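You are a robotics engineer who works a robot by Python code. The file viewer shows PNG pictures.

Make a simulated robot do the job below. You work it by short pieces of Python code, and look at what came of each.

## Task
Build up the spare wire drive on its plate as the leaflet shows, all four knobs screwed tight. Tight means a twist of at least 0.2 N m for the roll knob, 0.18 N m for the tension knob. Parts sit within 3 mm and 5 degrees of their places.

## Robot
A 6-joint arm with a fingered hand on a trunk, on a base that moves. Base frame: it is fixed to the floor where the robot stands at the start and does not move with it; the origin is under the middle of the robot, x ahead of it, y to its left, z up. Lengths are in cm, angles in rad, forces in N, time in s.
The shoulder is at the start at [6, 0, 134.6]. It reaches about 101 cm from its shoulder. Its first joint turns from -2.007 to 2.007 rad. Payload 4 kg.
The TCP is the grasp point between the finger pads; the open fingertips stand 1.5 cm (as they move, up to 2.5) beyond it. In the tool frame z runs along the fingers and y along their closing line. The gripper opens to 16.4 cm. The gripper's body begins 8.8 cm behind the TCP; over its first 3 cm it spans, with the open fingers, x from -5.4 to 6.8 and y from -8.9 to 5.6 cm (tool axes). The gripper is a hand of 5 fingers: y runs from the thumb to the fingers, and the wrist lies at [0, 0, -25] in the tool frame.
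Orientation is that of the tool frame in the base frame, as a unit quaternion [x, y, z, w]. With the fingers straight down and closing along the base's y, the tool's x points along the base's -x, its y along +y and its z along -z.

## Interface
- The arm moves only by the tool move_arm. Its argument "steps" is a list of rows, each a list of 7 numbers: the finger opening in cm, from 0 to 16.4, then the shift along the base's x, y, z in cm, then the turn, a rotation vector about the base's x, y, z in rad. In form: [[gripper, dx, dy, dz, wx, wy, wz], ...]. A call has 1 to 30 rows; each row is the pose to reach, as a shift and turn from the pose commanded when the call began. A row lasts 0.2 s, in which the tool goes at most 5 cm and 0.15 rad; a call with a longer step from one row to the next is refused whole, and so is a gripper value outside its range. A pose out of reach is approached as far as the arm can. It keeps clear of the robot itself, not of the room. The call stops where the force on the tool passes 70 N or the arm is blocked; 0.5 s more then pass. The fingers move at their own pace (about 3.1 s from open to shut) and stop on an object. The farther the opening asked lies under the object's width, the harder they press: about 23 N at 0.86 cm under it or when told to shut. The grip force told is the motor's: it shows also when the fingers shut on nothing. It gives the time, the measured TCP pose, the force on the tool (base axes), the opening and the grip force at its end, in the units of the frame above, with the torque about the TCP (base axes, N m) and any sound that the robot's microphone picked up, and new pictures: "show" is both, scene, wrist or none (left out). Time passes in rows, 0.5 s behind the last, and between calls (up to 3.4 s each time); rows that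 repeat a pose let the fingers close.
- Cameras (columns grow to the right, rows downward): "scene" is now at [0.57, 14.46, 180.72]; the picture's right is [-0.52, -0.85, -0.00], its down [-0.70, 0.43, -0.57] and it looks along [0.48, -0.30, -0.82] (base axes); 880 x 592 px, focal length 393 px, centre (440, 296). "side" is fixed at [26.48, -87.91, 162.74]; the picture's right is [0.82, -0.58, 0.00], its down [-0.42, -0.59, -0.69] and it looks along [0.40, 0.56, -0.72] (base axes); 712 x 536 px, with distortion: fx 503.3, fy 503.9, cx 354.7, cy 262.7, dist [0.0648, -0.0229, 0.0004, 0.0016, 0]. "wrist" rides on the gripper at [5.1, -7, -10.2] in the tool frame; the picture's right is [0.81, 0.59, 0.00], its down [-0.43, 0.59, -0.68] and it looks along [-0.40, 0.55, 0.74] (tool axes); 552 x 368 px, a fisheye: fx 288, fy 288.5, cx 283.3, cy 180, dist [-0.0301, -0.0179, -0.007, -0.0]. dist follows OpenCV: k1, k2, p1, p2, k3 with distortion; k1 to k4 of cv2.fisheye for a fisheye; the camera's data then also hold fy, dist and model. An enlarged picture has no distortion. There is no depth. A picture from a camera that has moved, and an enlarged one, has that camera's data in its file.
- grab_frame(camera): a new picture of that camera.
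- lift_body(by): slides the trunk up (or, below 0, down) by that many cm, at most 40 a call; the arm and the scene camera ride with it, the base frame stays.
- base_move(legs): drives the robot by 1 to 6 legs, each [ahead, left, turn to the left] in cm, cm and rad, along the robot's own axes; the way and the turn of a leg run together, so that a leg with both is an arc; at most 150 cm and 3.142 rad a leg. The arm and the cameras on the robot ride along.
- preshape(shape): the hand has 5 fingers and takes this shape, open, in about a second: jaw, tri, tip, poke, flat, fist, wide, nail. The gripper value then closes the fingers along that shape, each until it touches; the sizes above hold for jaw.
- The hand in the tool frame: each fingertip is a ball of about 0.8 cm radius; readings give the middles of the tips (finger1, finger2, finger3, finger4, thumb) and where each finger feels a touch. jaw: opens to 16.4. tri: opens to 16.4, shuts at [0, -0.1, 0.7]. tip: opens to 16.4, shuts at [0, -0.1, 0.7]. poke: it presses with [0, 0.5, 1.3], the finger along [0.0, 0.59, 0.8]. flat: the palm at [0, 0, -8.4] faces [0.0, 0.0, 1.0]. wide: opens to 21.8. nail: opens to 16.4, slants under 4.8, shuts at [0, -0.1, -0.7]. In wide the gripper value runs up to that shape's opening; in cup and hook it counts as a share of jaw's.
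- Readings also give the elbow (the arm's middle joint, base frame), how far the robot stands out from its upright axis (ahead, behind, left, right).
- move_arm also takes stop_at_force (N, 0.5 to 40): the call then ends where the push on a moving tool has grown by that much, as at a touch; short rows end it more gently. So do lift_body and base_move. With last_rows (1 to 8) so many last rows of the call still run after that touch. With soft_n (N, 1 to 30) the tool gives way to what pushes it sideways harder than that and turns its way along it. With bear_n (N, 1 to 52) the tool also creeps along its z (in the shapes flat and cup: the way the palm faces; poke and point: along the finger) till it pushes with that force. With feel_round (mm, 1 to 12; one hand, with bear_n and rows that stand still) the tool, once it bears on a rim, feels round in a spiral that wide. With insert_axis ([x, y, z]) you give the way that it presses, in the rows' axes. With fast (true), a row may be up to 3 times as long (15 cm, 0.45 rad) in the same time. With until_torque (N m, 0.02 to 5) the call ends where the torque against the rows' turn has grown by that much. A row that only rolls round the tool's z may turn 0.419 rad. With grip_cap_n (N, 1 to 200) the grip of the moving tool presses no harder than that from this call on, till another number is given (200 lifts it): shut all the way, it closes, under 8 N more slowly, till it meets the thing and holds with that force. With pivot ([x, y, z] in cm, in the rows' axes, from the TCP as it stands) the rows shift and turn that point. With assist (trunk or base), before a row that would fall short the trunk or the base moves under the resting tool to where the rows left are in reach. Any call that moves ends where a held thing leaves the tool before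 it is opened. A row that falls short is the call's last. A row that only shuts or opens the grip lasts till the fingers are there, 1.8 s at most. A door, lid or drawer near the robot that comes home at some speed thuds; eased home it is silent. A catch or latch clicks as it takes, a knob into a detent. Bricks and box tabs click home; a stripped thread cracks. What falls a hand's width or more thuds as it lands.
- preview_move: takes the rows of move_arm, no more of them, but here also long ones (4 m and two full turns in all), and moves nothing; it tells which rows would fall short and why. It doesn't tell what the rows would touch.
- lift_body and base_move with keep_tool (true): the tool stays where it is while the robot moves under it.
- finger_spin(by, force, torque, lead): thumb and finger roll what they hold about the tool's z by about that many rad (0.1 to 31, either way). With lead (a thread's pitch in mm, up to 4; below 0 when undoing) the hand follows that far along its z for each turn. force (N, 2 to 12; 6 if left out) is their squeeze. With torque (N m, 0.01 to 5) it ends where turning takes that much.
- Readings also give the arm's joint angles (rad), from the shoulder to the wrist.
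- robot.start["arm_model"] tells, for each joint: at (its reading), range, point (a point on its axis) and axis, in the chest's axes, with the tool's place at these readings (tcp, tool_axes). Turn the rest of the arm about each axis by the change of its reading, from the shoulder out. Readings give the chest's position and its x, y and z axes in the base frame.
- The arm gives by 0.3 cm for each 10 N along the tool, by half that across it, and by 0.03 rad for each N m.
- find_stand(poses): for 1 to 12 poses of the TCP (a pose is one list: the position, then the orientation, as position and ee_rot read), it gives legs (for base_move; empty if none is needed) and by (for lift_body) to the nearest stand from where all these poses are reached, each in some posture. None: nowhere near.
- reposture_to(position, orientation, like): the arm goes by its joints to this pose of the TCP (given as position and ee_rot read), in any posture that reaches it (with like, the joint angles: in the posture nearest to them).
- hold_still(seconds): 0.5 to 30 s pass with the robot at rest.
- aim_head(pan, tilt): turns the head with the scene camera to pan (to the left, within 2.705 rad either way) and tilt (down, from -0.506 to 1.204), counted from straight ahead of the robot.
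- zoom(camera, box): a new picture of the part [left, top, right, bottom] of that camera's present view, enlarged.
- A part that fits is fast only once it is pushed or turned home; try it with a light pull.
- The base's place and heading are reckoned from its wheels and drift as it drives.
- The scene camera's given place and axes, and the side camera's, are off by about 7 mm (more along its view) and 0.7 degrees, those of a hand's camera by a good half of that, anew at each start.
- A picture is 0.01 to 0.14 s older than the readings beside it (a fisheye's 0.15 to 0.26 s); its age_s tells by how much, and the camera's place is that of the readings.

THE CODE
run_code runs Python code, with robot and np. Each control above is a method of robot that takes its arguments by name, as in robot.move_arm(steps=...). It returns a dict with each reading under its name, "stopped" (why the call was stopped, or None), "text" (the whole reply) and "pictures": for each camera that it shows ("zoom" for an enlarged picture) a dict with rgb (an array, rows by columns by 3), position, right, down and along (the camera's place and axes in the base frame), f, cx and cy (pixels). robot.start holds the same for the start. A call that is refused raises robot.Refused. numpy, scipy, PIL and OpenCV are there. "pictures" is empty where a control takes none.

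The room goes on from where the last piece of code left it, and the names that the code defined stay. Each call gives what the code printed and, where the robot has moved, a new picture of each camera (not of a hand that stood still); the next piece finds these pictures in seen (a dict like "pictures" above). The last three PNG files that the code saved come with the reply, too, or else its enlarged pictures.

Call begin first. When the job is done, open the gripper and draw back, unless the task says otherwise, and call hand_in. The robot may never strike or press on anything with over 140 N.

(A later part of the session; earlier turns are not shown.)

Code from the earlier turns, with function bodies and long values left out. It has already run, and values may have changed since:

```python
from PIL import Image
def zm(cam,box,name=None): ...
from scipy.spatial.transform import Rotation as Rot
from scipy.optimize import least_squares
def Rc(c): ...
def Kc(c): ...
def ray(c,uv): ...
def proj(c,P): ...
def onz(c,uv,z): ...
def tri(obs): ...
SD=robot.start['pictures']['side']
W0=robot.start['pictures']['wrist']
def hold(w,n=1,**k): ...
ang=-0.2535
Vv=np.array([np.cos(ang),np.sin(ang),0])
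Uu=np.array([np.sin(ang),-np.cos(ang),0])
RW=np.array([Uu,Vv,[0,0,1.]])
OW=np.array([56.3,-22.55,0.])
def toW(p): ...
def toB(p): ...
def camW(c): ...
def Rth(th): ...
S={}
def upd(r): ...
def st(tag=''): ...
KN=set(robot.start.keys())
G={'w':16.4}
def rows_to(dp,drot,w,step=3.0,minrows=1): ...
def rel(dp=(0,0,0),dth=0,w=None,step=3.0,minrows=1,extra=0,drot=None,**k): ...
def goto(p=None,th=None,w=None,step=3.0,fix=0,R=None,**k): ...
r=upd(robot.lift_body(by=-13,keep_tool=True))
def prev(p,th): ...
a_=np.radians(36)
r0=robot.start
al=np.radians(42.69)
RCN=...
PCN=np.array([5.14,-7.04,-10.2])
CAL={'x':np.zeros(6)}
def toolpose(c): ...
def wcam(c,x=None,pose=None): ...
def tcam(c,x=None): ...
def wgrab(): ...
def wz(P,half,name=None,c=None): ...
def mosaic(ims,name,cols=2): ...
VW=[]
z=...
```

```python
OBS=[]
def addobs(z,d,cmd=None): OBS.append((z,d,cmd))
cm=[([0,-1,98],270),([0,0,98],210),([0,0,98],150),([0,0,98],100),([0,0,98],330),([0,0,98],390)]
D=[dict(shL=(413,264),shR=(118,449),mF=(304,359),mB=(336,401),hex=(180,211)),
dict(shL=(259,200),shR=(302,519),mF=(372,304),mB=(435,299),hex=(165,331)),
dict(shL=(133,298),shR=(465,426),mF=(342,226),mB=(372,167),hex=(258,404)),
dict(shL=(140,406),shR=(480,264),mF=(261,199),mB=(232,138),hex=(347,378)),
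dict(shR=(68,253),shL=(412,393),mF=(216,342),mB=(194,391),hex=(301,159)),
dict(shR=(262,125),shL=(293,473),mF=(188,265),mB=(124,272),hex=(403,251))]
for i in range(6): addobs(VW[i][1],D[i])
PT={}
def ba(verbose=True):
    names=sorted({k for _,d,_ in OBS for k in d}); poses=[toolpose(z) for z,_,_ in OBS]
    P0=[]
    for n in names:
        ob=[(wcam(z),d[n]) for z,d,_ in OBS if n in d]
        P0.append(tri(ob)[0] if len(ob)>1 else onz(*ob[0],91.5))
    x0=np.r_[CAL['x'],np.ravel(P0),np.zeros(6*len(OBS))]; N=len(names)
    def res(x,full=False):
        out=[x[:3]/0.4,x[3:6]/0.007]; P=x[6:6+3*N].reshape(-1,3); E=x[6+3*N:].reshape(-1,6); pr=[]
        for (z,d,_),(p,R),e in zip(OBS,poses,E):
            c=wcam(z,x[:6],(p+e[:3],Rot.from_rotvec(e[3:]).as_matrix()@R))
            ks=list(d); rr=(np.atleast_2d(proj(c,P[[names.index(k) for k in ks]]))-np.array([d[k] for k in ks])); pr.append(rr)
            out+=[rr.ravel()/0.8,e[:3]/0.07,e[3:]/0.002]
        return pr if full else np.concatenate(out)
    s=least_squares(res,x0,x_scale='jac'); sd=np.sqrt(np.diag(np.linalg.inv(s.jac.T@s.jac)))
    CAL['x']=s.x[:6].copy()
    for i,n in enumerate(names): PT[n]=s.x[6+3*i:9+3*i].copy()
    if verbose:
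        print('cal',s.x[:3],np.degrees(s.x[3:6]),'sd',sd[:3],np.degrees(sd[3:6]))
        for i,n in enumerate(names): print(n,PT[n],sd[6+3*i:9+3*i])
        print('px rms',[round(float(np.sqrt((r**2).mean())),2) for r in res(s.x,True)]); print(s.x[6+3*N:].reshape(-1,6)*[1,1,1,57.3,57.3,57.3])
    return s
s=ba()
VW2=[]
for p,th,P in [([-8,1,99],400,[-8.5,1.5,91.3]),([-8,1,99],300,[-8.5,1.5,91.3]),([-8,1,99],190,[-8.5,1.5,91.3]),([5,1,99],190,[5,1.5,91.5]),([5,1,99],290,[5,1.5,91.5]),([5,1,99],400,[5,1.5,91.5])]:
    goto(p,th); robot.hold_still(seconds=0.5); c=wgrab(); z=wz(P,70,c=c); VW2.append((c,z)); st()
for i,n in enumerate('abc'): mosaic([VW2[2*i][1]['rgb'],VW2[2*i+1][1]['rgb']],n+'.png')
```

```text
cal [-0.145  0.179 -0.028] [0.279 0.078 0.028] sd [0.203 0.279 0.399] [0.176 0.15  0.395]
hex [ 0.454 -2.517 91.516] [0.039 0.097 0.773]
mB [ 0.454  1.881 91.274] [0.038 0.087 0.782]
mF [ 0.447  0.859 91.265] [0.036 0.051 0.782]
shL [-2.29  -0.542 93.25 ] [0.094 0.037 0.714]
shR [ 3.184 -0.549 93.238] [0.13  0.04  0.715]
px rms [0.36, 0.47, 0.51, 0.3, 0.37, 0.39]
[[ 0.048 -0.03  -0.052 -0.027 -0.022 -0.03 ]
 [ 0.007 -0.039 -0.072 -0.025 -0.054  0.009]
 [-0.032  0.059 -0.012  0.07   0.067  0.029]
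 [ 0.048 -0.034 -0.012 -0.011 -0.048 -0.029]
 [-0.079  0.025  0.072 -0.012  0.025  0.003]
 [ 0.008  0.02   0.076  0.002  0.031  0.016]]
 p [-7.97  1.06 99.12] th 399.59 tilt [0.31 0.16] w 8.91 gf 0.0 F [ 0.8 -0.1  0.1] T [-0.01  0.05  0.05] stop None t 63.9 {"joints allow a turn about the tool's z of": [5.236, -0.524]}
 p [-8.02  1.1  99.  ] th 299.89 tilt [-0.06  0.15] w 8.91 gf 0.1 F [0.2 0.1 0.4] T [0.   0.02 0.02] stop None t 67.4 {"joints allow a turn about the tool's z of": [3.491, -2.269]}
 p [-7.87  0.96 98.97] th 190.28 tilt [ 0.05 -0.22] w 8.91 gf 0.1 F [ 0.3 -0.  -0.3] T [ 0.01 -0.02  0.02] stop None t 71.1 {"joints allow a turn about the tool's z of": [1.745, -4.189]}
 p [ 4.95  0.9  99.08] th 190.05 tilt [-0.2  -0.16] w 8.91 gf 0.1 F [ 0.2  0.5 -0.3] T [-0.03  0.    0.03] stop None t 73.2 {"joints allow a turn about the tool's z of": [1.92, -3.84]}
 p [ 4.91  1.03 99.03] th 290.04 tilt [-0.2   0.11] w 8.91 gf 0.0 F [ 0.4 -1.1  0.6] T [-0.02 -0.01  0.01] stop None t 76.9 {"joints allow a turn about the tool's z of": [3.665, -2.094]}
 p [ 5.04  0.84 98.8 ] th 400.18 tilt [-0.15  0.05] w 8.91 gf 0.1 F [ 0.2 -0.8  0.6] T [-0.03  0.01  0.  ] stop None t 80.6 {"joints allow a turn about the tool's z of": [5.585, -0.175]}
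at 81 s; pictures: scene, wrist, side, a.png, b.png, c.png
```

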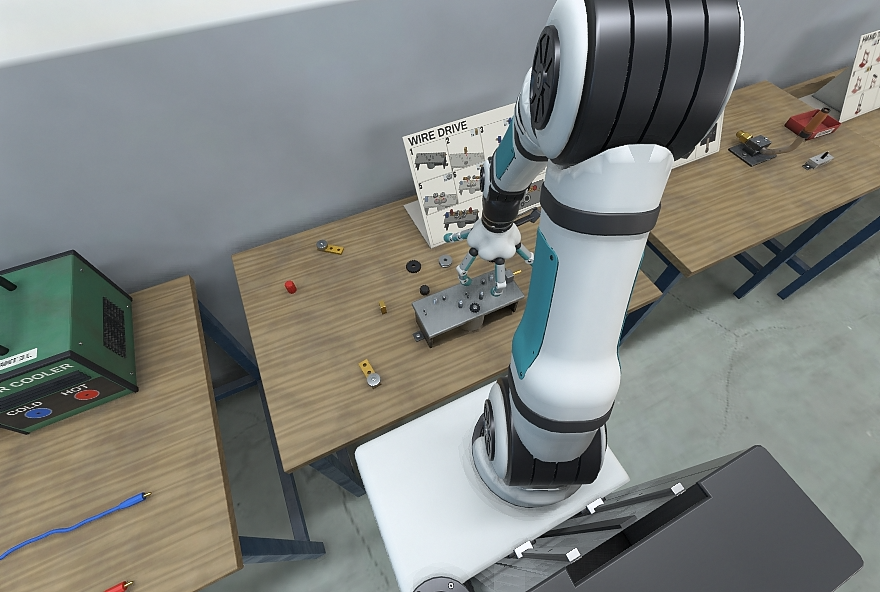

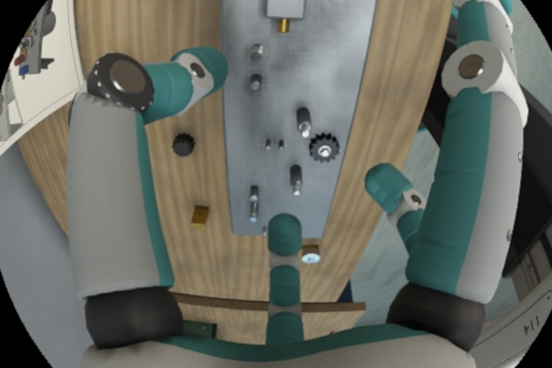

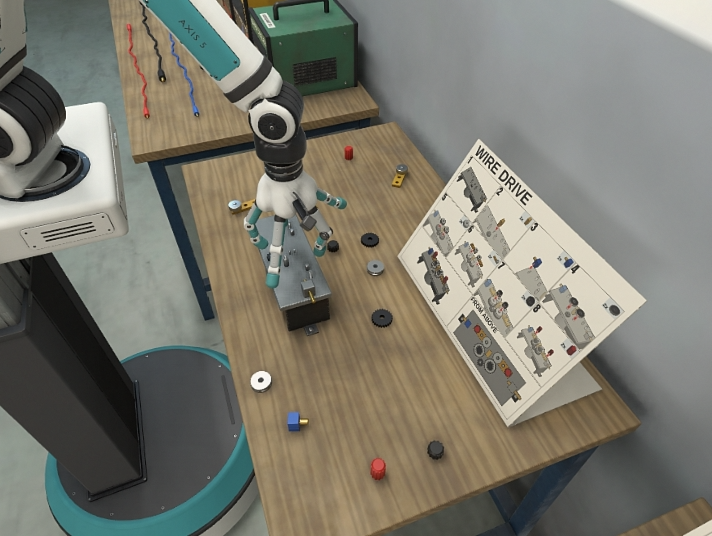

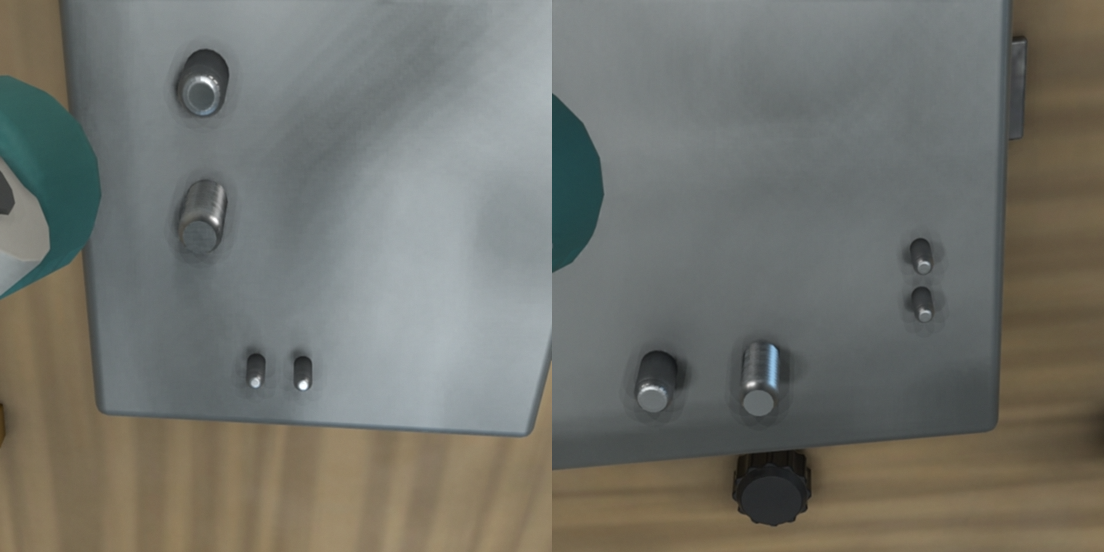

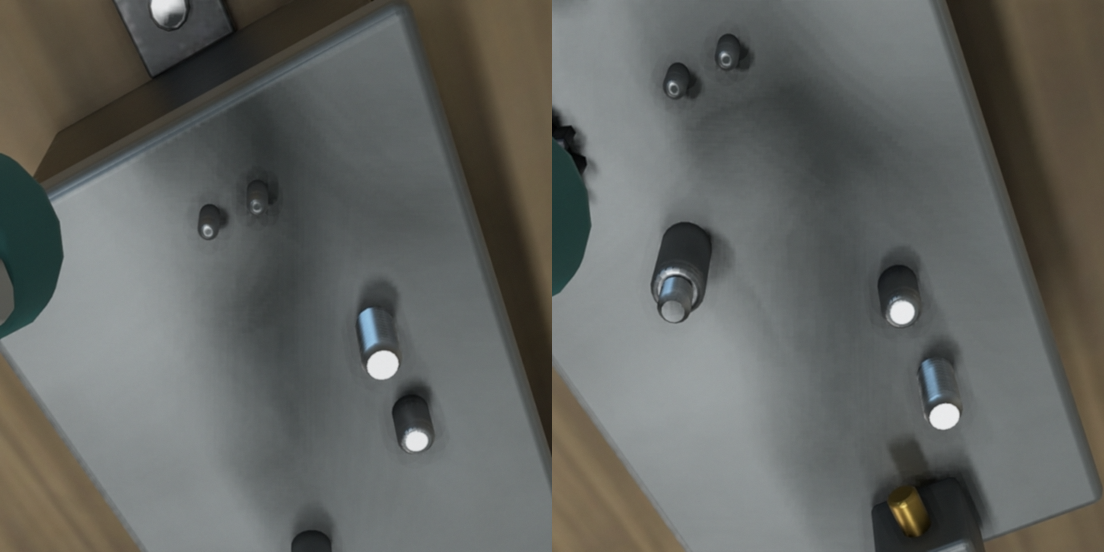

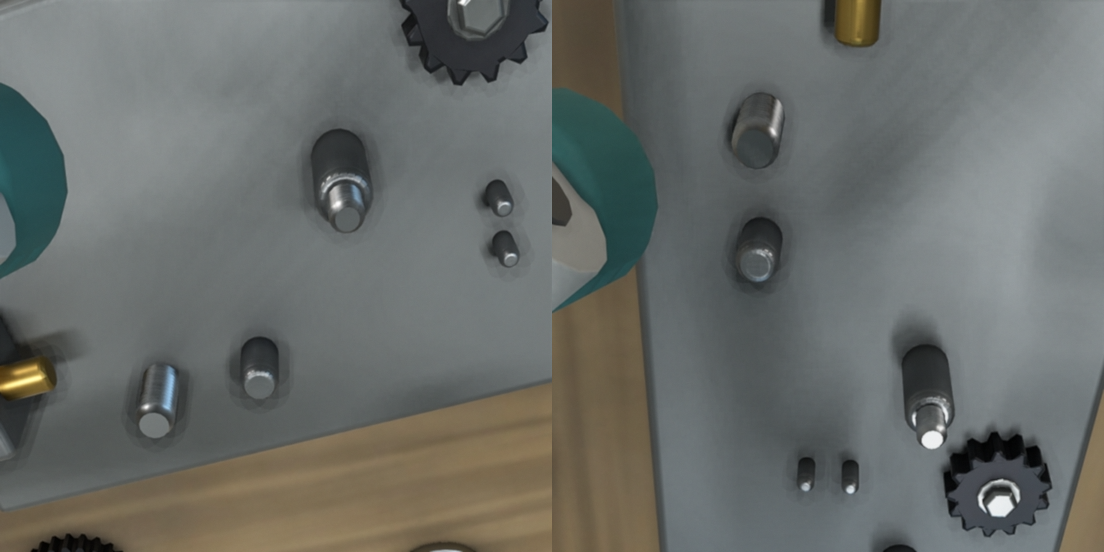

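```python
D2=[dict(pvL=(201,96),stL=(199,237),bB=(256,383),bF=(303,386)),
dict(pvL=(101,399),stL=(206,402),bF=(372,267),bB=(373,316)),
dict(bF=(208,232),bB=(257,207),stL=(382,365),pvL=(416,440)),
dict(mF=(122,89),mB=(175,59),shR=(121,311),pvR=(349,312),stR=(392,416)),
dict(shR=(347,219),mF=(504,208),mB=(511,259),pvR=(260,386),stR=(154,425)),
dict(stR=(204,147),pvR=(205,265),shR=(380,439),mB=(254,487),mF=(299,489),hex=(448,505))]
for i in range(6): addobs(VW2[i][1],D2[i])
s=ba(False)
VW3=[]
def tilt(th,deg):  # tilt about the camera's right axis
    R=Rth(th); return Rot.from_rotvec(R@RCN[0]*np.radians(deg)).as_matrix()@R
for p,th,tl in [([14,1,100],400,0),([-4,1,111],400,0),([-14,1,100],212,0),([0,0,100],300,-20),([-3,4,108],300,0),([0,-2,100],300,12)]:
    goto([None,None,max(S['p'][2],103)]);goto(p,th,R=tilt(th,tl)); robot.hold_still(seconds=0.5); c=wgrab(); z=wz([-1.5,0.5,92],70,c=c); VW3.append((c,z)); st()
goto([0,0,103],300)
for i,n in enumerate('abc'): mosaic([VW3[2*i][1]['rgb'],VW3[2*i+1][1]['rgb']],n+'.png')
for c,z in VW3: print({k:proj(wcam(z),v).round().astype(int).tolist() for k,v in PT.items()})
```

```text
p [ 13.82   1.09 100.05] th 399.95 tilt [-0.1  -0.31] w 8.91 gf 0.0 F [-0.9 -0.1 -0.5] T [ 0.   -0.01  0.02] stop None t 83.8 {"joints allow a turn about the tool's z of": [5.76, 0.0]}
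 p [ -3.93   0.97 110.99] th 399.96 tilt [-0.1  -0.05] w 8.91 gf 0.1 F [ 1.4 -0.1 -0.2] T [ 0.03 -0.03 -0.03] stop None t 87.7 {"joints allow a turn about the tool's z of": [5.411, -0.524]}
 p [-14.03   0.95  99.99] th 211.89 tilt [0.11 0.05] w 8.91 gf 0.1 F [ 0.   0.2 -0.1] T [0.04 0.02 0.  ] stop None t 94.2 {"joints allow a turn about the tool's z of": [1.92, -4.014]}
 p [ -1.16   0.36 100.07] th 293.82 tilt [ 2.65 17.27] w 8.91 gf 0.0 F [ 0.2 -0.1  0.4] T [-0.02 -0.01  0.01] stop None t 98.0 {'out of reach, approached as far as the arm can': 'row 12 (row 12: joint 3 at its end (1 is at the shoulder); short by 1.2 cm and 0.14 rad)', "joints allow a turn about the tool's z of": [3.84, -2.094]}
 p [ -3.14   4.15 107.96] th 299.80 tilt [-0.27  0.24] w 8.92 gf 0.0 F [ 0.3 -0.4  0.4] T [-0.03  0.02 -0.01] stop None t 100.7 {"joints allow a turn about the tool's z of": [3.665, -2.269]}
 p [ 0.06 -2.15 99.84] th 300.51 tilt [ -1.88 -11.82] w 8.92 gf 0.0 F [-0.2 -1.1 -0.3] T [-0.01 -0.   -0.01] stop None t 103.0 {"joints allow a turn about the tool's z of": [3.665, -2.094]}
{'hex': [389, 203], 'mB': [231, 189], 'mF': [268, 191], 'shL': [312, 310], 'shR': [331, 180], 'bB': [218, 392], 'bF': [247, 393], 'pvL': [187, 304], 'pvR': [194, 55], 'stL': [186, 358], 'stR': [195, -7]}
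{'hex': [385, 74], 'mB': [227, 60], 'mF': [264, 63], 'shL': [306, 195], 'shR': [333, -54], 'bB': [207, 419], 'bF': [235, 421], 'pvL': [180, 254], 'pvR': [195, -211], 'stL': [178, 331], 'stR': [198, -361]}
{'hex': [171, 299], 'mB': [327, 285], 'mF': [291, 286], 'shL': [231, 280], 'shR': [248, 404], 'bB': [318, -48], 'bF': [270, -45], 'pvL': [371, 157], 'pvR': [367, 403], 'stL': [372, 102], 'stR': [368, 456]}
{'hex': [125, 136], 'mB': [200, 331], 'mF': [185, 291], 'shL': [307, 264], 'shR': [21, 328], 'bB': [732, 217], 'bF': [743, 167], 'pvL': [443, 335], 'pvR': [-2, 426], 'stL': [554, 330], 'stR': [-91, 458]}
{'hex': [188, 4], 'mB': [228, 199], 'mF': [220, 158], 'shL': [309, 98], 'shR': [89, 126], 'bB': [619, 154], 'bF': [622, 111], 'pvL': [414, 226], 'pvR': [55, 265], 'stL': [495, 222], 'stR': [-25, 280]}
{'hex': [153, 146], 'mB': [179, 342], 'mF': [173, 299], 'shL': [309, 260], 'shR': [22, 289], 'bB': [680, 293], 'bF': [686, 249], 'pvL': [417, 373], 'pvR': [-52, 417], 'stL': [526, 374], 'stR': [-158, 438]}
at 104 s; pictures: scene, wrist, side, a.png, b.png, c.png
```

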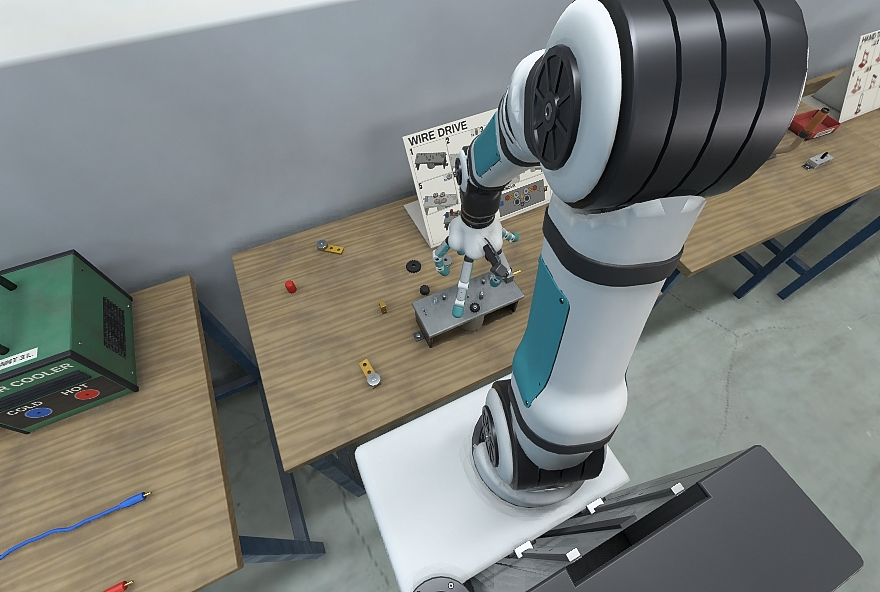

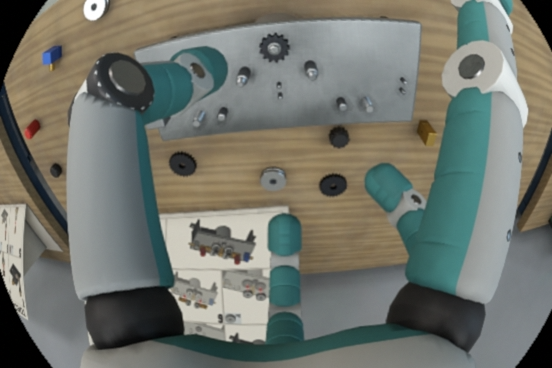

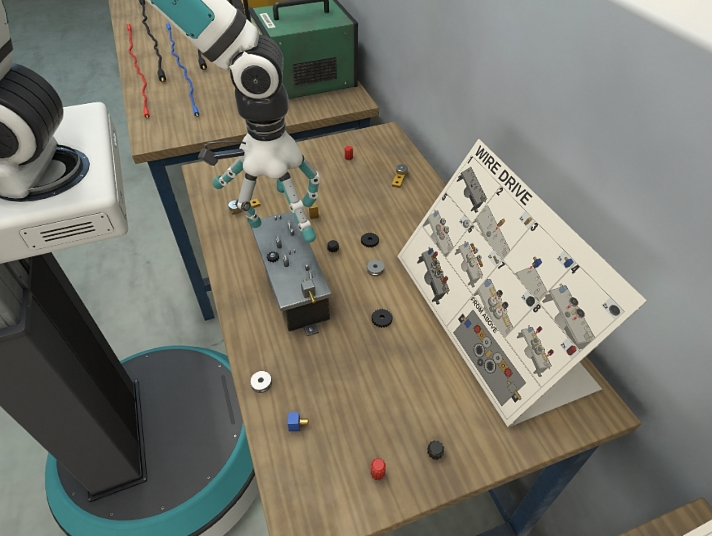

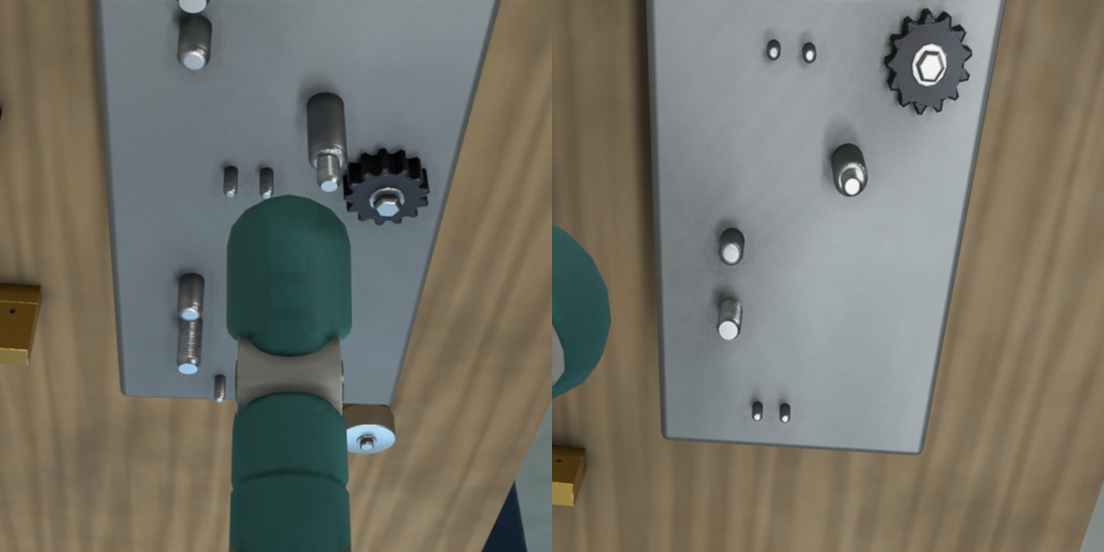

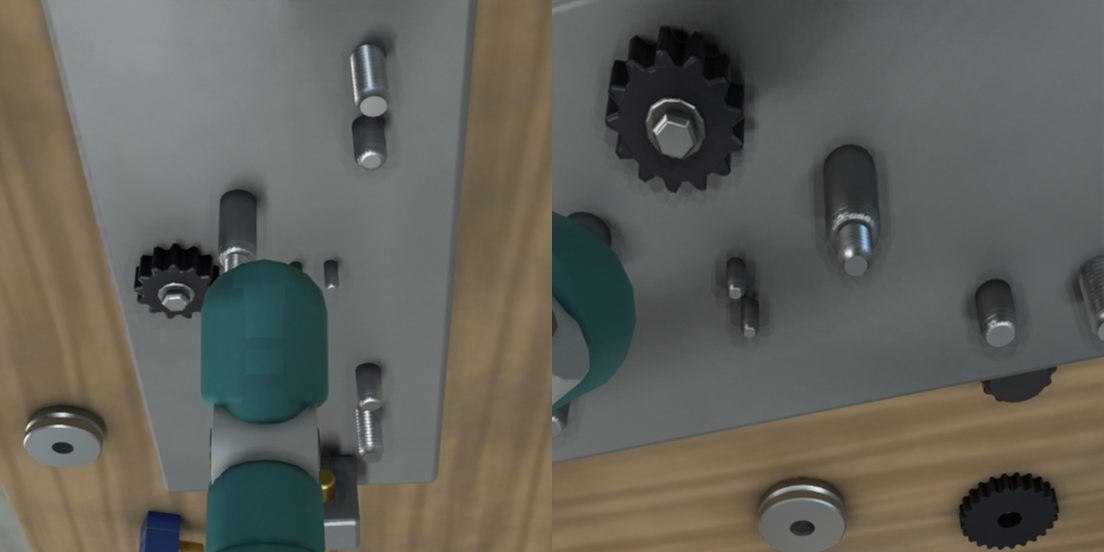

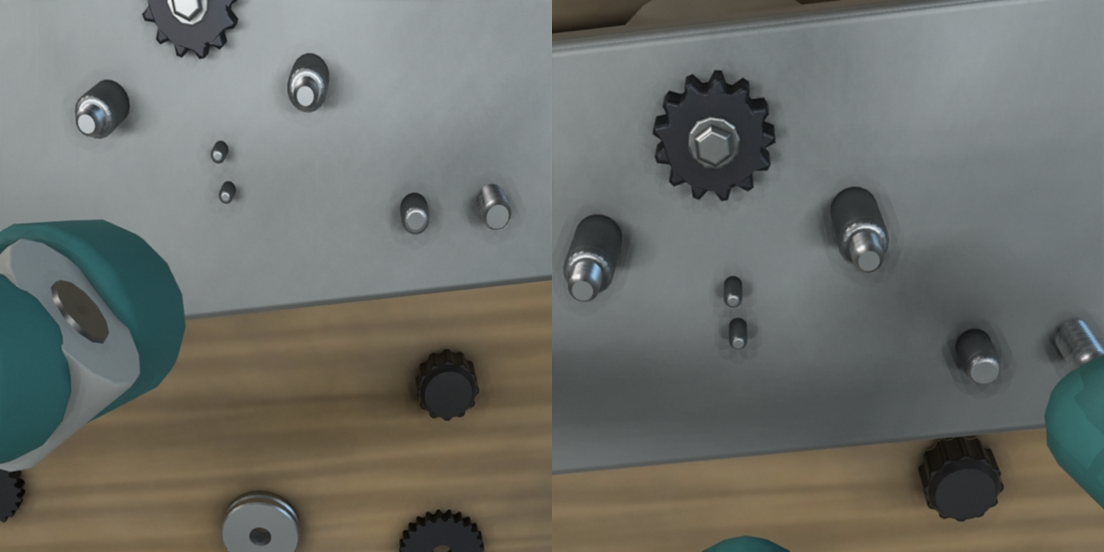

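```python
D3=[dict(pvR=(194,61),shR=(329,186),hex=(387,208),mB=(230,193),pvL=(190,314),stL=(188,369),bB=(219,400)),
dict(hex=(379,66),mB=(221,52),mF=(257,55),shL=(300,186),pvL=(178,252),stL=(176,329),bB=(205,417),bF=(233,419)),
dict(stL=(374,106),pvL=(371,160),hex=(174,303),mB=(332,287)),
dict(hex=(121,138),shL=(304,266),mF=(183,293),mB=(198,332),pvL=(448,337)),
dict(shL=(305,95),shR=(86,124),mF=(217,157),mB=(226,198),pvL=(415,221),stL=(497,217)),
dict(hex=(162,149),shL=(316,261),shR=(30,291),mF=(181,301),mB=(186,343),pvL=(433,372))]
for i in range(6): addobs(VW3[i][1],D3[i])
s=ba()
print(toW([71.1,-7.5,85]))
goto([-17,10,100],300); goto([-18,10.5,92],300,w=6); robot.hold_still(seconds=0.5); MZ1=wz([-18,10.5,84],50,'a.png'); st()
goto(None,220); robot.hold_still(seconds=0.5); MZ2=wz([-18,10.5,84],50,'b.png'); st()
```

```text
cal [-0.173  0.288  0.057] [0.34  0.099 0.323] sd [0.043 0.044 0.179] [0.102 0.086 0.153]
bB [-10.37    1.968  91.313] [0.034 0.032 0.185]
bF [-10.375   0.962  91.325] [0.034 0.032 0.186]
hex [ 0.445 -2.468 91.554] [0.021 0.021 0.183]
mB [ 0.462  1.901 91.289] [0.02  0.019 0.183]
mF [ 0.456  0.886 91.293] [0.019 0.019 0.183]
pvL [-4.748  2.999 91.705] [0.023 0.023 0.183]
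pvR [ 5.7    2.917 91.711] [0.029 0.027 0.183]
shL [-2.269 -0.496 93.265] [0.02  0.019 0.182]
shR [ 3.165 -0.528 93.26 ] [0.023 0.021 0.182]
stL [-6.94   3.01  92.225] [0.026 0.025 0.183]
stR [ 7.933  2.902 92.193] [0.035 0.032 0.184]
px rms [0.46, 0.48, 0.56, 0.43, 0.28, 0.47, 0.32, 0.32, 0.18, 0.48, 0.27, 0.37, 0.46, 0.37, 0.61, 0.53, 0.46, 0.57]
[[ 0.027 -0.008 -0.049 -0.022 -0.019  0.005]
 [-0.02   0.004 -0.058 -0.023 -0.047  0.044]
 [-0.032  0.126  0.003  0.075  0.069  0.046]
 [ 0.074  0.023 -0.    -0.002 -0.053 -0.026]
 [-0.069  0.032  0.07  -0.009  0.027  0.015]
 [ 0.041  0.042  0.079  0.004  0.03   0.012]
 [-0.068  0.019  0.039  0.015  0.026 -0.006]
 [ 0.058  0.015 -0.007 -0.002 -0.012 -0.017]
 [-0.023 -0.078  0.039 -0.025  0.     0.005]
 [ 0.004  0.038  0.042  0.007 -0.01   0.067]
 [-0.054 -0.061 -0.087 -0.034  0.031 -0.063]
 [-0.096  0.006  0.007  0.022  0.004 -0.022]
 [ 0.071 -0.061 -0.     0.002 -0.005  0.021]
 [-0.065 -0.098  0.032 -0.074  0.052 -0.02 ]
 [ 0.056 -0.025 -0.031  0.042  0.022 -0.003]
 [-0.02   0.024 -0.066 -0.009 -0.044  0.033]
 [-0.011  0.019 -0.011 -0.027  0.018 -0.028]
 [ 0.13  -0.018 -0.002 -0.    -0.075 -0.086]]
[-18.281  10.553  85.   ]
 p [-18.07  10.61  92.06] th 299.80 tilt [-0.27  0.24] w 6.25 gf 7.1 F [ 0.  -0.1  0.8] T [0.03 0.01 0.  ] stop None t 107.3 {"joints allow a turn about the tool's z of": [3.316, -2.618]}
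 p [-18.06  10.59  92.23] th 219.82 tilt [ 0.1 -0.2] w 6.02 gf 0.2 F [-0.1  0.3 -0.8] T [-0.02  0.01 -0.01] stop None t 110.3 {"joints allow a turn about the tool's z of": [1.92, -4.014]}
at 111 s; pictures: scene, wrist, side, a.png, b.png
```

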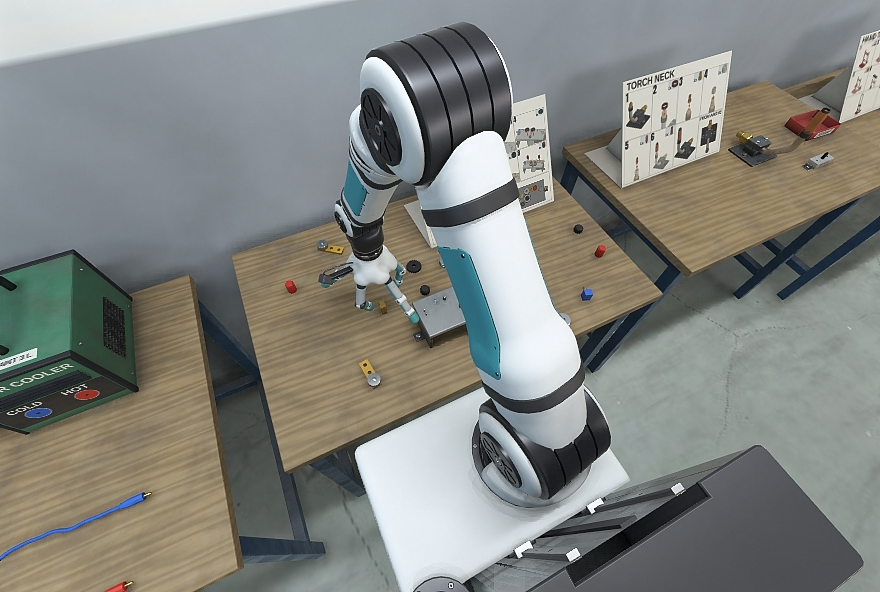

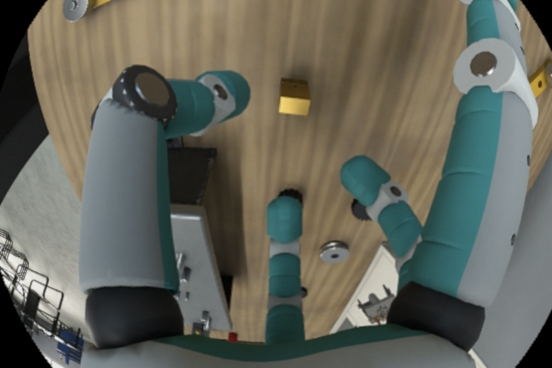

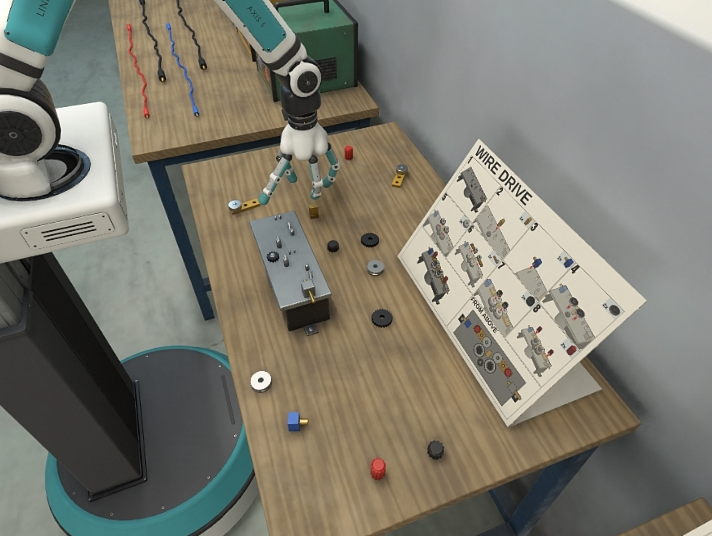

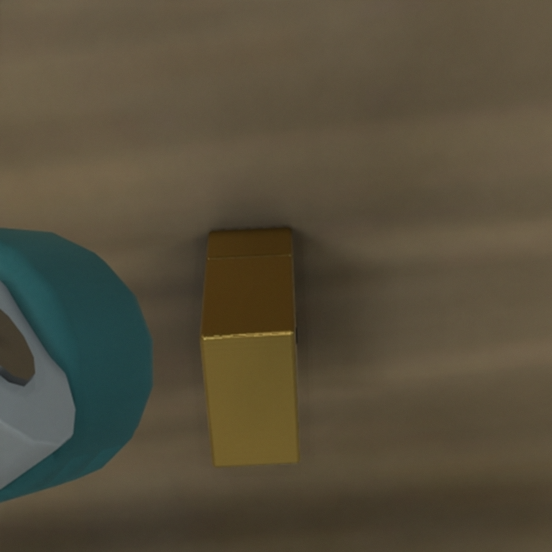

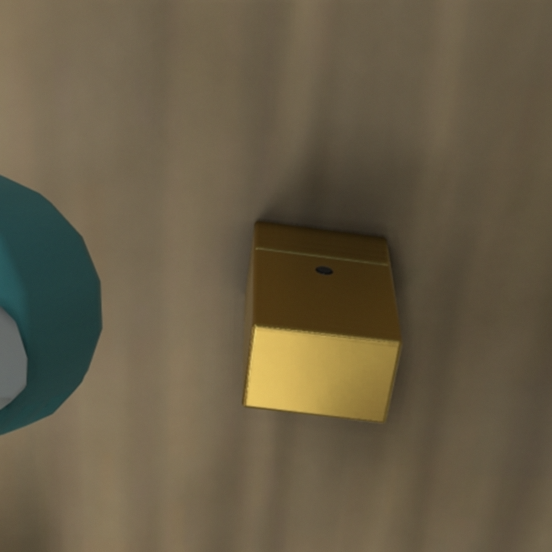

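```python
def Rz(d): return Rot.from_euler('z',d,degrees=True).as_matrix()
def fitbox(views,x0,free=None):
    # x: cu,cv,z0,yaw,a,b,h ; keys (sx,sy,top)
    x0=np.array(x0,float); free=list(range(7)) if free is None else free
    def res(y):
        x=x0.copy();x[free]=y;o=[]
        for c,d in views:
            for (sx,sy,t),uv in d.items():
                o.append(proj(c,x[:3]+Rz(x[3])@np.array([sx*x[4]/2,sy*x[5]/2,t*x[6]]))-uv)
        return np.concatenate(o)
    s=least_squares(res,x0[free]); x=x0.copy();x[free]=s.x; print('box',x,'rms',np.sqrt((s.fun**2).mean()).round(2)); return x
mid=fitbox([(wcam(MZ1),{(1,-1,1):(203,336),(-1,-1,1):(295,333),(-1,1,1):(299,462),(1,1,1):(214,465),(1,-1,0):(208,230),(-1,-1,0):(292,228)}),
(wcam(MZ2),{(-1,-1,1):(254,326),(-1,1,1):(401,341),(1,1,1):(386,422),(1,-1,1):(244,405),(-1,-1,0):(256,221),(-1,1,0):(387,237)})],[-18,10.5,82.3,0,1.2,2,3])
# plate top height from pin bases / corners
print(tri([(wcam(VW2[0][1]),(100,413)),(wcam(VW2[1][1]),(444,429)),(wcam(VW3[1][1]),(111,437))]), tri([(wcam(VW2[0][1]),(531,435)),(wcam(VW3[1][1]),(370,454))]))
print(S['r']['fingertips'])
zm('side',[265,130,365,230],'a.png')
```

```text
box [-17.622  11.179  82.129  -3.451   1.201   1.92    3.365] rms 2.66
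(array([-12.042,   5.608,  89.985]), [0.09, 0.08, 0.08]) (array([-11.649,  -4.218,  90.68 ]), [0.05, 0.05])
[[11.37, -3.69, -1.04], [2.21, 3.07, 0.64], [-2.15, 3.13, 0.73], [-11.16, -3.75, -1.07], [0.03, -3.76, 0.6]]
at 111 s; pictures: a.png
```

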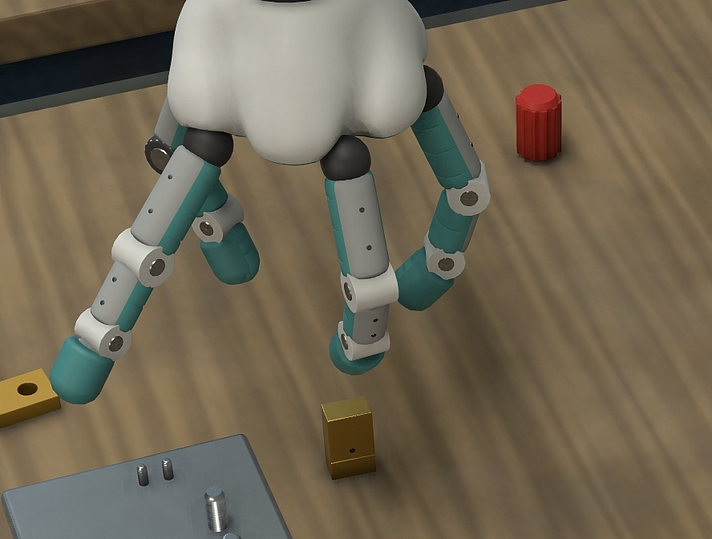

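```python
# pose filter: the readings are noisy (0.08 cm), the commanded moves are not
KF={'p':S['p'].copy(),'R':S['R'].copy(),'v':0.08**2}
_upd=upd
def setS():
    S['mp'],S['mR']=S['p'],S['R']; S['p']=KF['p'].copy();S['R']=KF['R'].copy()
    y=S['R'][:,1]; th=np.degrees(np.arctan2(-y[1],-y[0])); S['th']=th+360*np.round((S['th']-th)/360)
def resync(r):
    _upd(r); KF.update(p=S['p'].copy(),R=S['R'].copy(),v=0.08**2); setS(); return r
def rel(dp=(0,0,0),dth=0,w=None,step=3.0,minrows=1,extra=1,drot=None,**k):
    if w is not None: G['w']=w
    dp=np.array(dp,float); dr=np.array([0,0,np.radians(dth)]) if drot is None else np.array(drot,float)
    rows=rows_to(dp,dr,G['w'],step,minrows); rows+= [rows[-1]]*extra
    r=_upd(robot.move_arm(steps=rows,**k))
    pp=KF['p']+dp; PR=Rot.from_rotvec(dr).as_matrix()@KF['R']
    if r['stopped'] or 'bear_n' in k or 'soft_n' in k or np.linalg.norm(S['p']-pp)>0.5 or any('out of reach' in a for a in r): return resync(r)
    v=KF['v']+(0.002*np.linalg.norm(dp))**2+(0.015*np.linalg.norm(dr))**2+0.008**2
    g=v/(v+0.08**2) if (np.linalg.norm(S['F'])<2.5 and np.linalg.norm(dp)+np.linalg.norm(dr)>0.02) else 0
    KF['p']=pp+g*(S['p']-pp); KF['R']=Rot.from_rotvec(g*Rot.from_matrix(S['R']@PR.T).as_rotvec()).as_matrix()@PR; KF['v']=v*(1-g)
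    setS(); return r
setS()
KN|={"joints allow a turn about the tool's z of"}
def st(tag=''):
    r=S['r']; tl=np.degrees(S['R'][:2,2]); ex={k:v for k,v in r.items() if k not in KN}
    if 'mean force' in ex: ex['mean force']=(RW@np.array(ex['mean force'])).round(1).tolist()
    print(tag,'p',S['p'].round(2),'meas',S['mp'].round(2),'th %.2f'%S['th'],'tilt',tl.round(2),'w',r['width'],'gf',r['gripper_force'],'F',S['F'].round(1),'T',S['T'].round(2),'stop',r['stopped'],'t',r['time_s'],ex if ex else '')
def kcam(z): return wcam(z,pose=(S['p'].copy(),S['R'].copy()))   # camera from filtered pose
def tz(Pt,half,name=None):  # zoom round a point given in the tool frame
    uv=proj(tcam(W0),Pt); u=np.clip(uv[0],half,552-half);v=np.clip(uv[1],half,368-half)
    z=zm('wrist',[u-half,v-half,u+half,v+half],name); z['K']=kcam(z); z['T']=tcam(z); z['pose']=(S['p'].copy(),S['R'].copy()); return z
def pz(P,half,name=None): return tz(S['R'].T@(np.array(P,float)-S['p']),half,name)
goto([-17.6,11.2,97],220,w=3.4); goto(None,446.5); st(); print(S['r']['joint angles'])
goto([-17.62,11.18,88.5],446.5); st()
z1=pz([-17.6,11.2,85],55,'a.png')
for sx in(-1,1):
    for sy in(-1,1): print(sx,sy,proj(z1['K'],mid[:3]+Rz(mid[3])@[sx*.6,sy*.96,3.36]),proj(z1['K'],mid[:3]+Rz(mid[3])@[sx*.6,sy*.96,0]))
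```

```text
p [-17.58  11.19  96.95] meas [-17.58  11.28  96.88] th 446.46 tilt [ 0.14 -0.01] w 3.25 gf 0.1 F [-1.5  0.  -0.1] T [-0.01 -0.02  0.03] stop None t 119.0 
[-0.138, 0.457, 0.0, 2.026, -0.012, 0.66, -2.936]
 p [-17.64  11.17  88.51] meas [-17.7   11.16  88.55] th 446.44 tilt [ 0.05 -0.04] w 3.25 gf 0.0 F [ 0.2 -0.3 -1.1] T [-0.01  0.03 -0.01] stop None t 120.1 
-1 -1 [282.465 397.033] [281.325 254.028]
-1 1 [181.468 284.457] [194.534 148.897]
1 -1 [365.821 347.026] [353.234 207.077]
1 1 [267.434 227.184] [268.377  96.131]
at 120 s; pictures: scene, wrist, side, a.png
```

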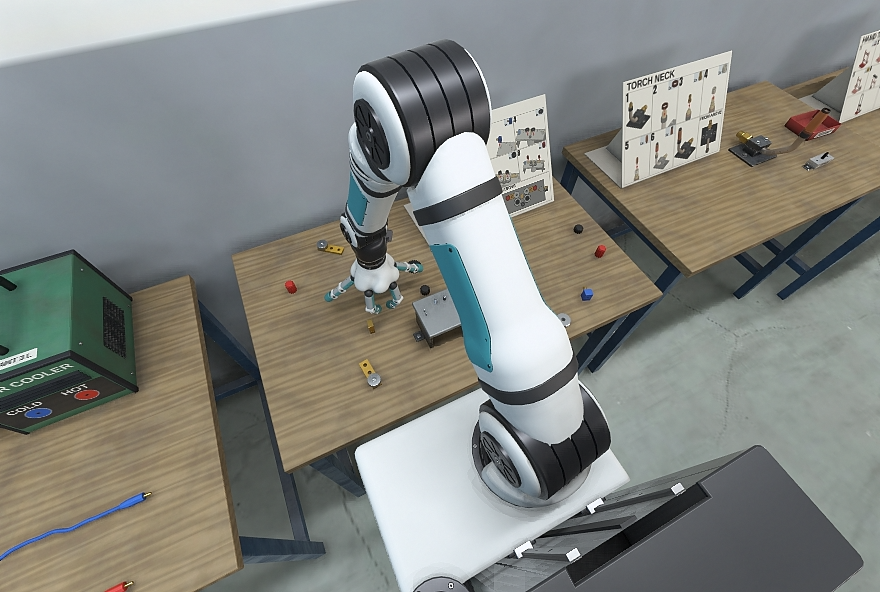

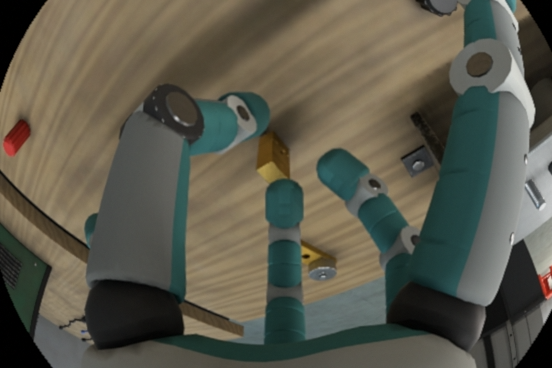

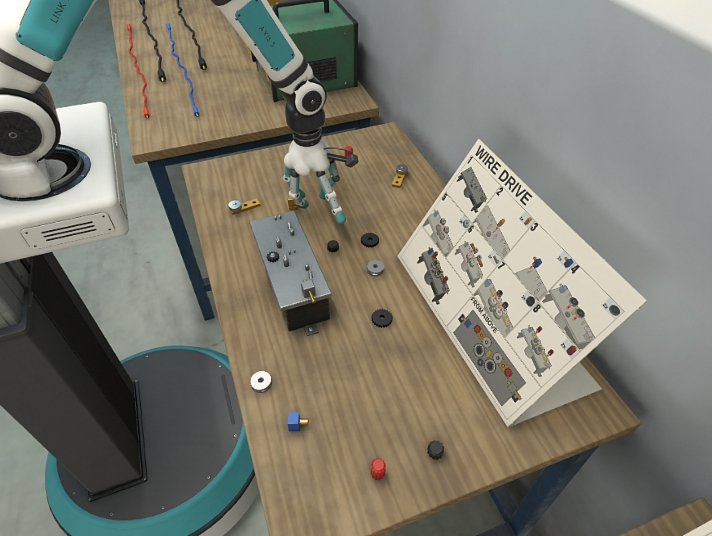

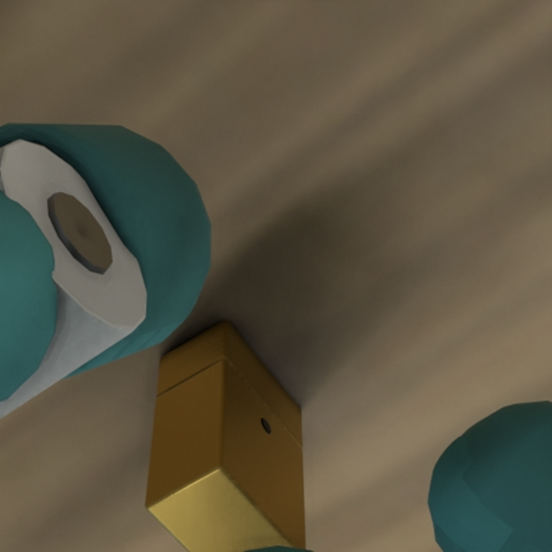

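```python
print(S['r']['text'])
mid2=fitbox([(z1['K'],{(1,1,1):(219,468),(-1,1,1):(146,508),(1,1,0):(226,321),(-1,1,0):(162,353),(1,-1,0):(302,407)})],[-19,7,82.13,0,1.2,1.92,3.36],free=[0,1,3])
goto([None,None,94]); goto([mid2[0],mid2[1],94]); st()
z2=pz(mid2[:3]+[0,0,2],48,'a.png')
zm('side',[220,140,420,290],'b.png')
```

```text
time_s: 120.1
position: [71.54, -8.21, 88.55]
ee_rot: [-0.586, 0.81, 0.0, -0.002]
force: [-0.3, -0.1, -1.1]
wrist_torque: [0.03, 0.0, -0.01]
width: 3.25
gripper_force: 0.0
shape: tip
fingertips: [[11.34, -3.66, -1.15], [1.48, 1.96, 0.72], [-1.51, 1.98, 0.72], [-11.27, -3.68, -1.11], [-0.02, -2.52, 0.72]]
joint angles: [-0.134, 0.644, 0.0, 2.007, -0.003, 0.489, -2.946]
elbow: [49.04, -5.49, 147.41]
joints allow a turn about the tool's z of: [5.934, 0.0]
trunk travel left (down, up): [-74.4, 24.6]
robot x, y, heading: [19.41, -1.03, -0.255]
stands out: [61.8, 34.7, 30.8, 30.8]
chest position: [19.34, -0.97, 121.73]
chest axes: [[0.9668, -0.2557, -0.0014], [0.2557, 0.9668, -0.0011], [0.0017, 0.0007, 1.0]]
head pan, tilt: [-0.449, 1.002]
box [-20.228   9.048  82.13   -5.298   1.2     1.92    3.36 ] rms 2.23
 p [-20.25   9.01  94.02] meas [-20.33   8.89  94.11] th 446.38 tilt [ 0.05 -0.01] w 3.25 gf 0.1 F [-0.7  0.3  0.7] T [-0.    0.01  0.03] stop None t 121.8
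at 122 s; pictures: scene, wrist, side, a.png, b.png
```

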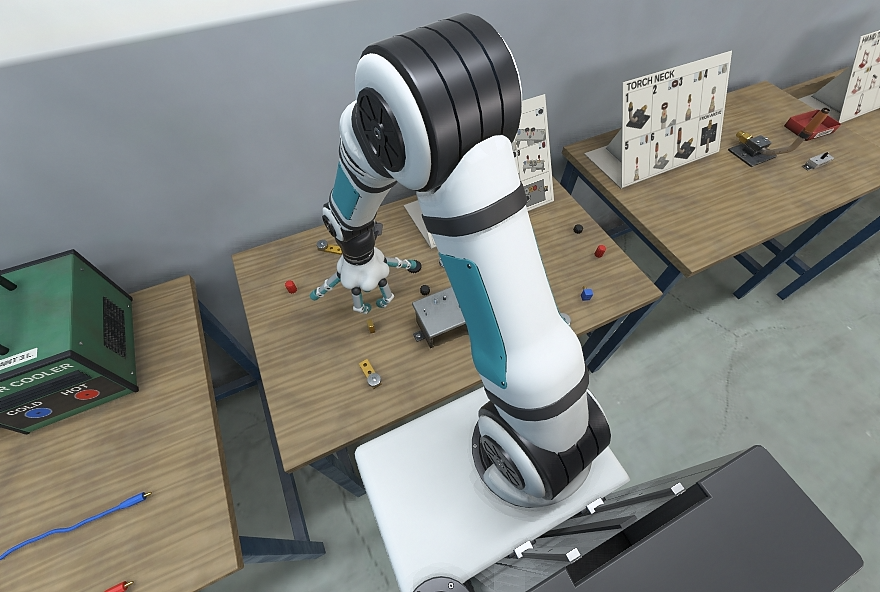

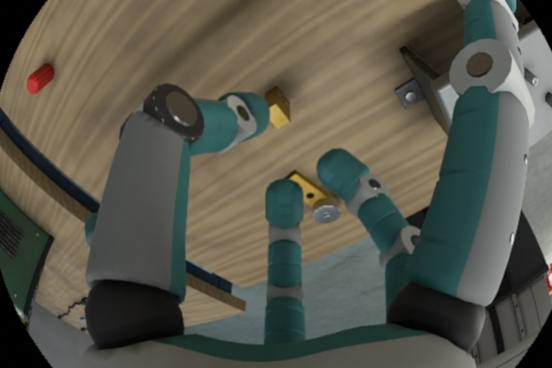

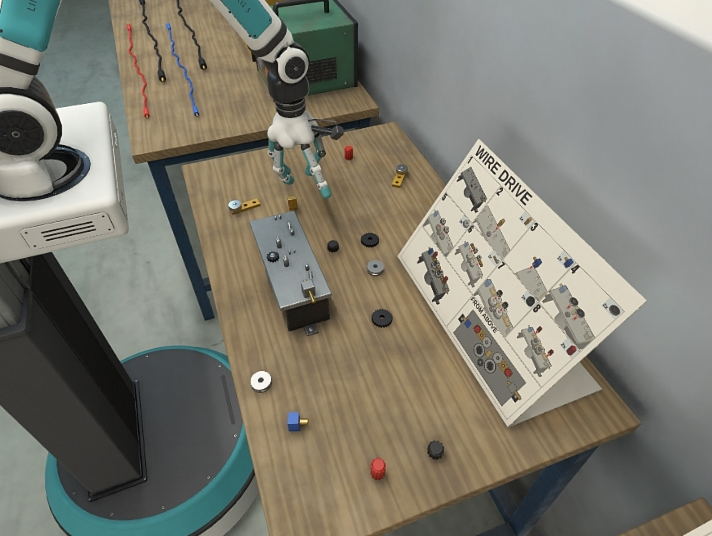

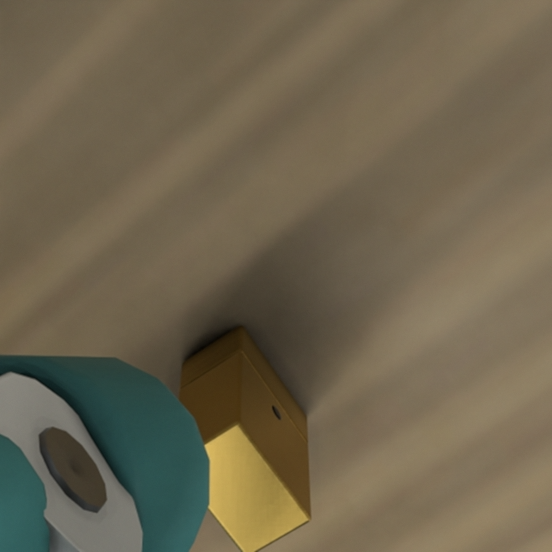

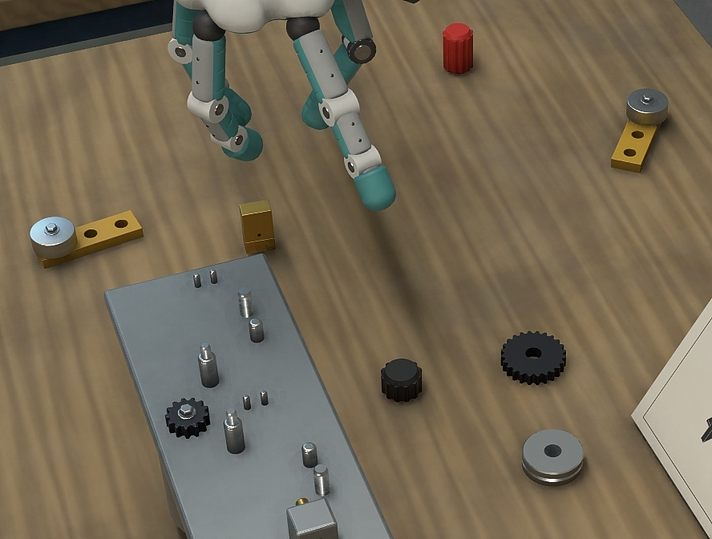

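```python
mid3=fitbox([(z2['K'],{(1,1,1):(239,423),(1,-1,1):(311,519),(1,1,0):(241,326),(-1,1,0):(184,358),(1,-1,0):(307,418)})],[-19,7,82.13,0,1.2,1.92,3.36],free=[0,1,3])
SDW=camW(SD)
print(proj(SDW,mid[:3]+[0,0,1.7]),proj(SDW,mid2[:3]+[0,0,1.7]),proj(SDW,mid3[:3]+[0,0,1.7]))
robot.hold_still(seconds=1)
z3=pz(mid3[:3]+[0,0,2],48,'a.png')
for sx in(-1,1):
    for sy in(-1,1): print(sx,sy,proj(z3['K'],mid3[:3]+Rz(mid3[3])@[sx*.6,sy*.96,3.36]),proj(z3['K'],mid3[:3]+Rz(mid3[3])@[sx*.6,sy*.96,0]))
```

```text
box [-22.136   7.554  82.13   -7.215   1.2     1.92    3.36 ] rms 1.9
[315.441 214.323] [303.663 209.707] [295.435 206.319]
-1 -1 [278.609 410.129] [282.161 296.964]
-1 1 [201.517 309.455] [213.496 201.773]
1 -1 [349.058 370.993] [345.332 259.828]
1 1 [274.08  266.044] [278.364 161.029]
at 123 s; pictures: scene, wrist, side, a.png
```

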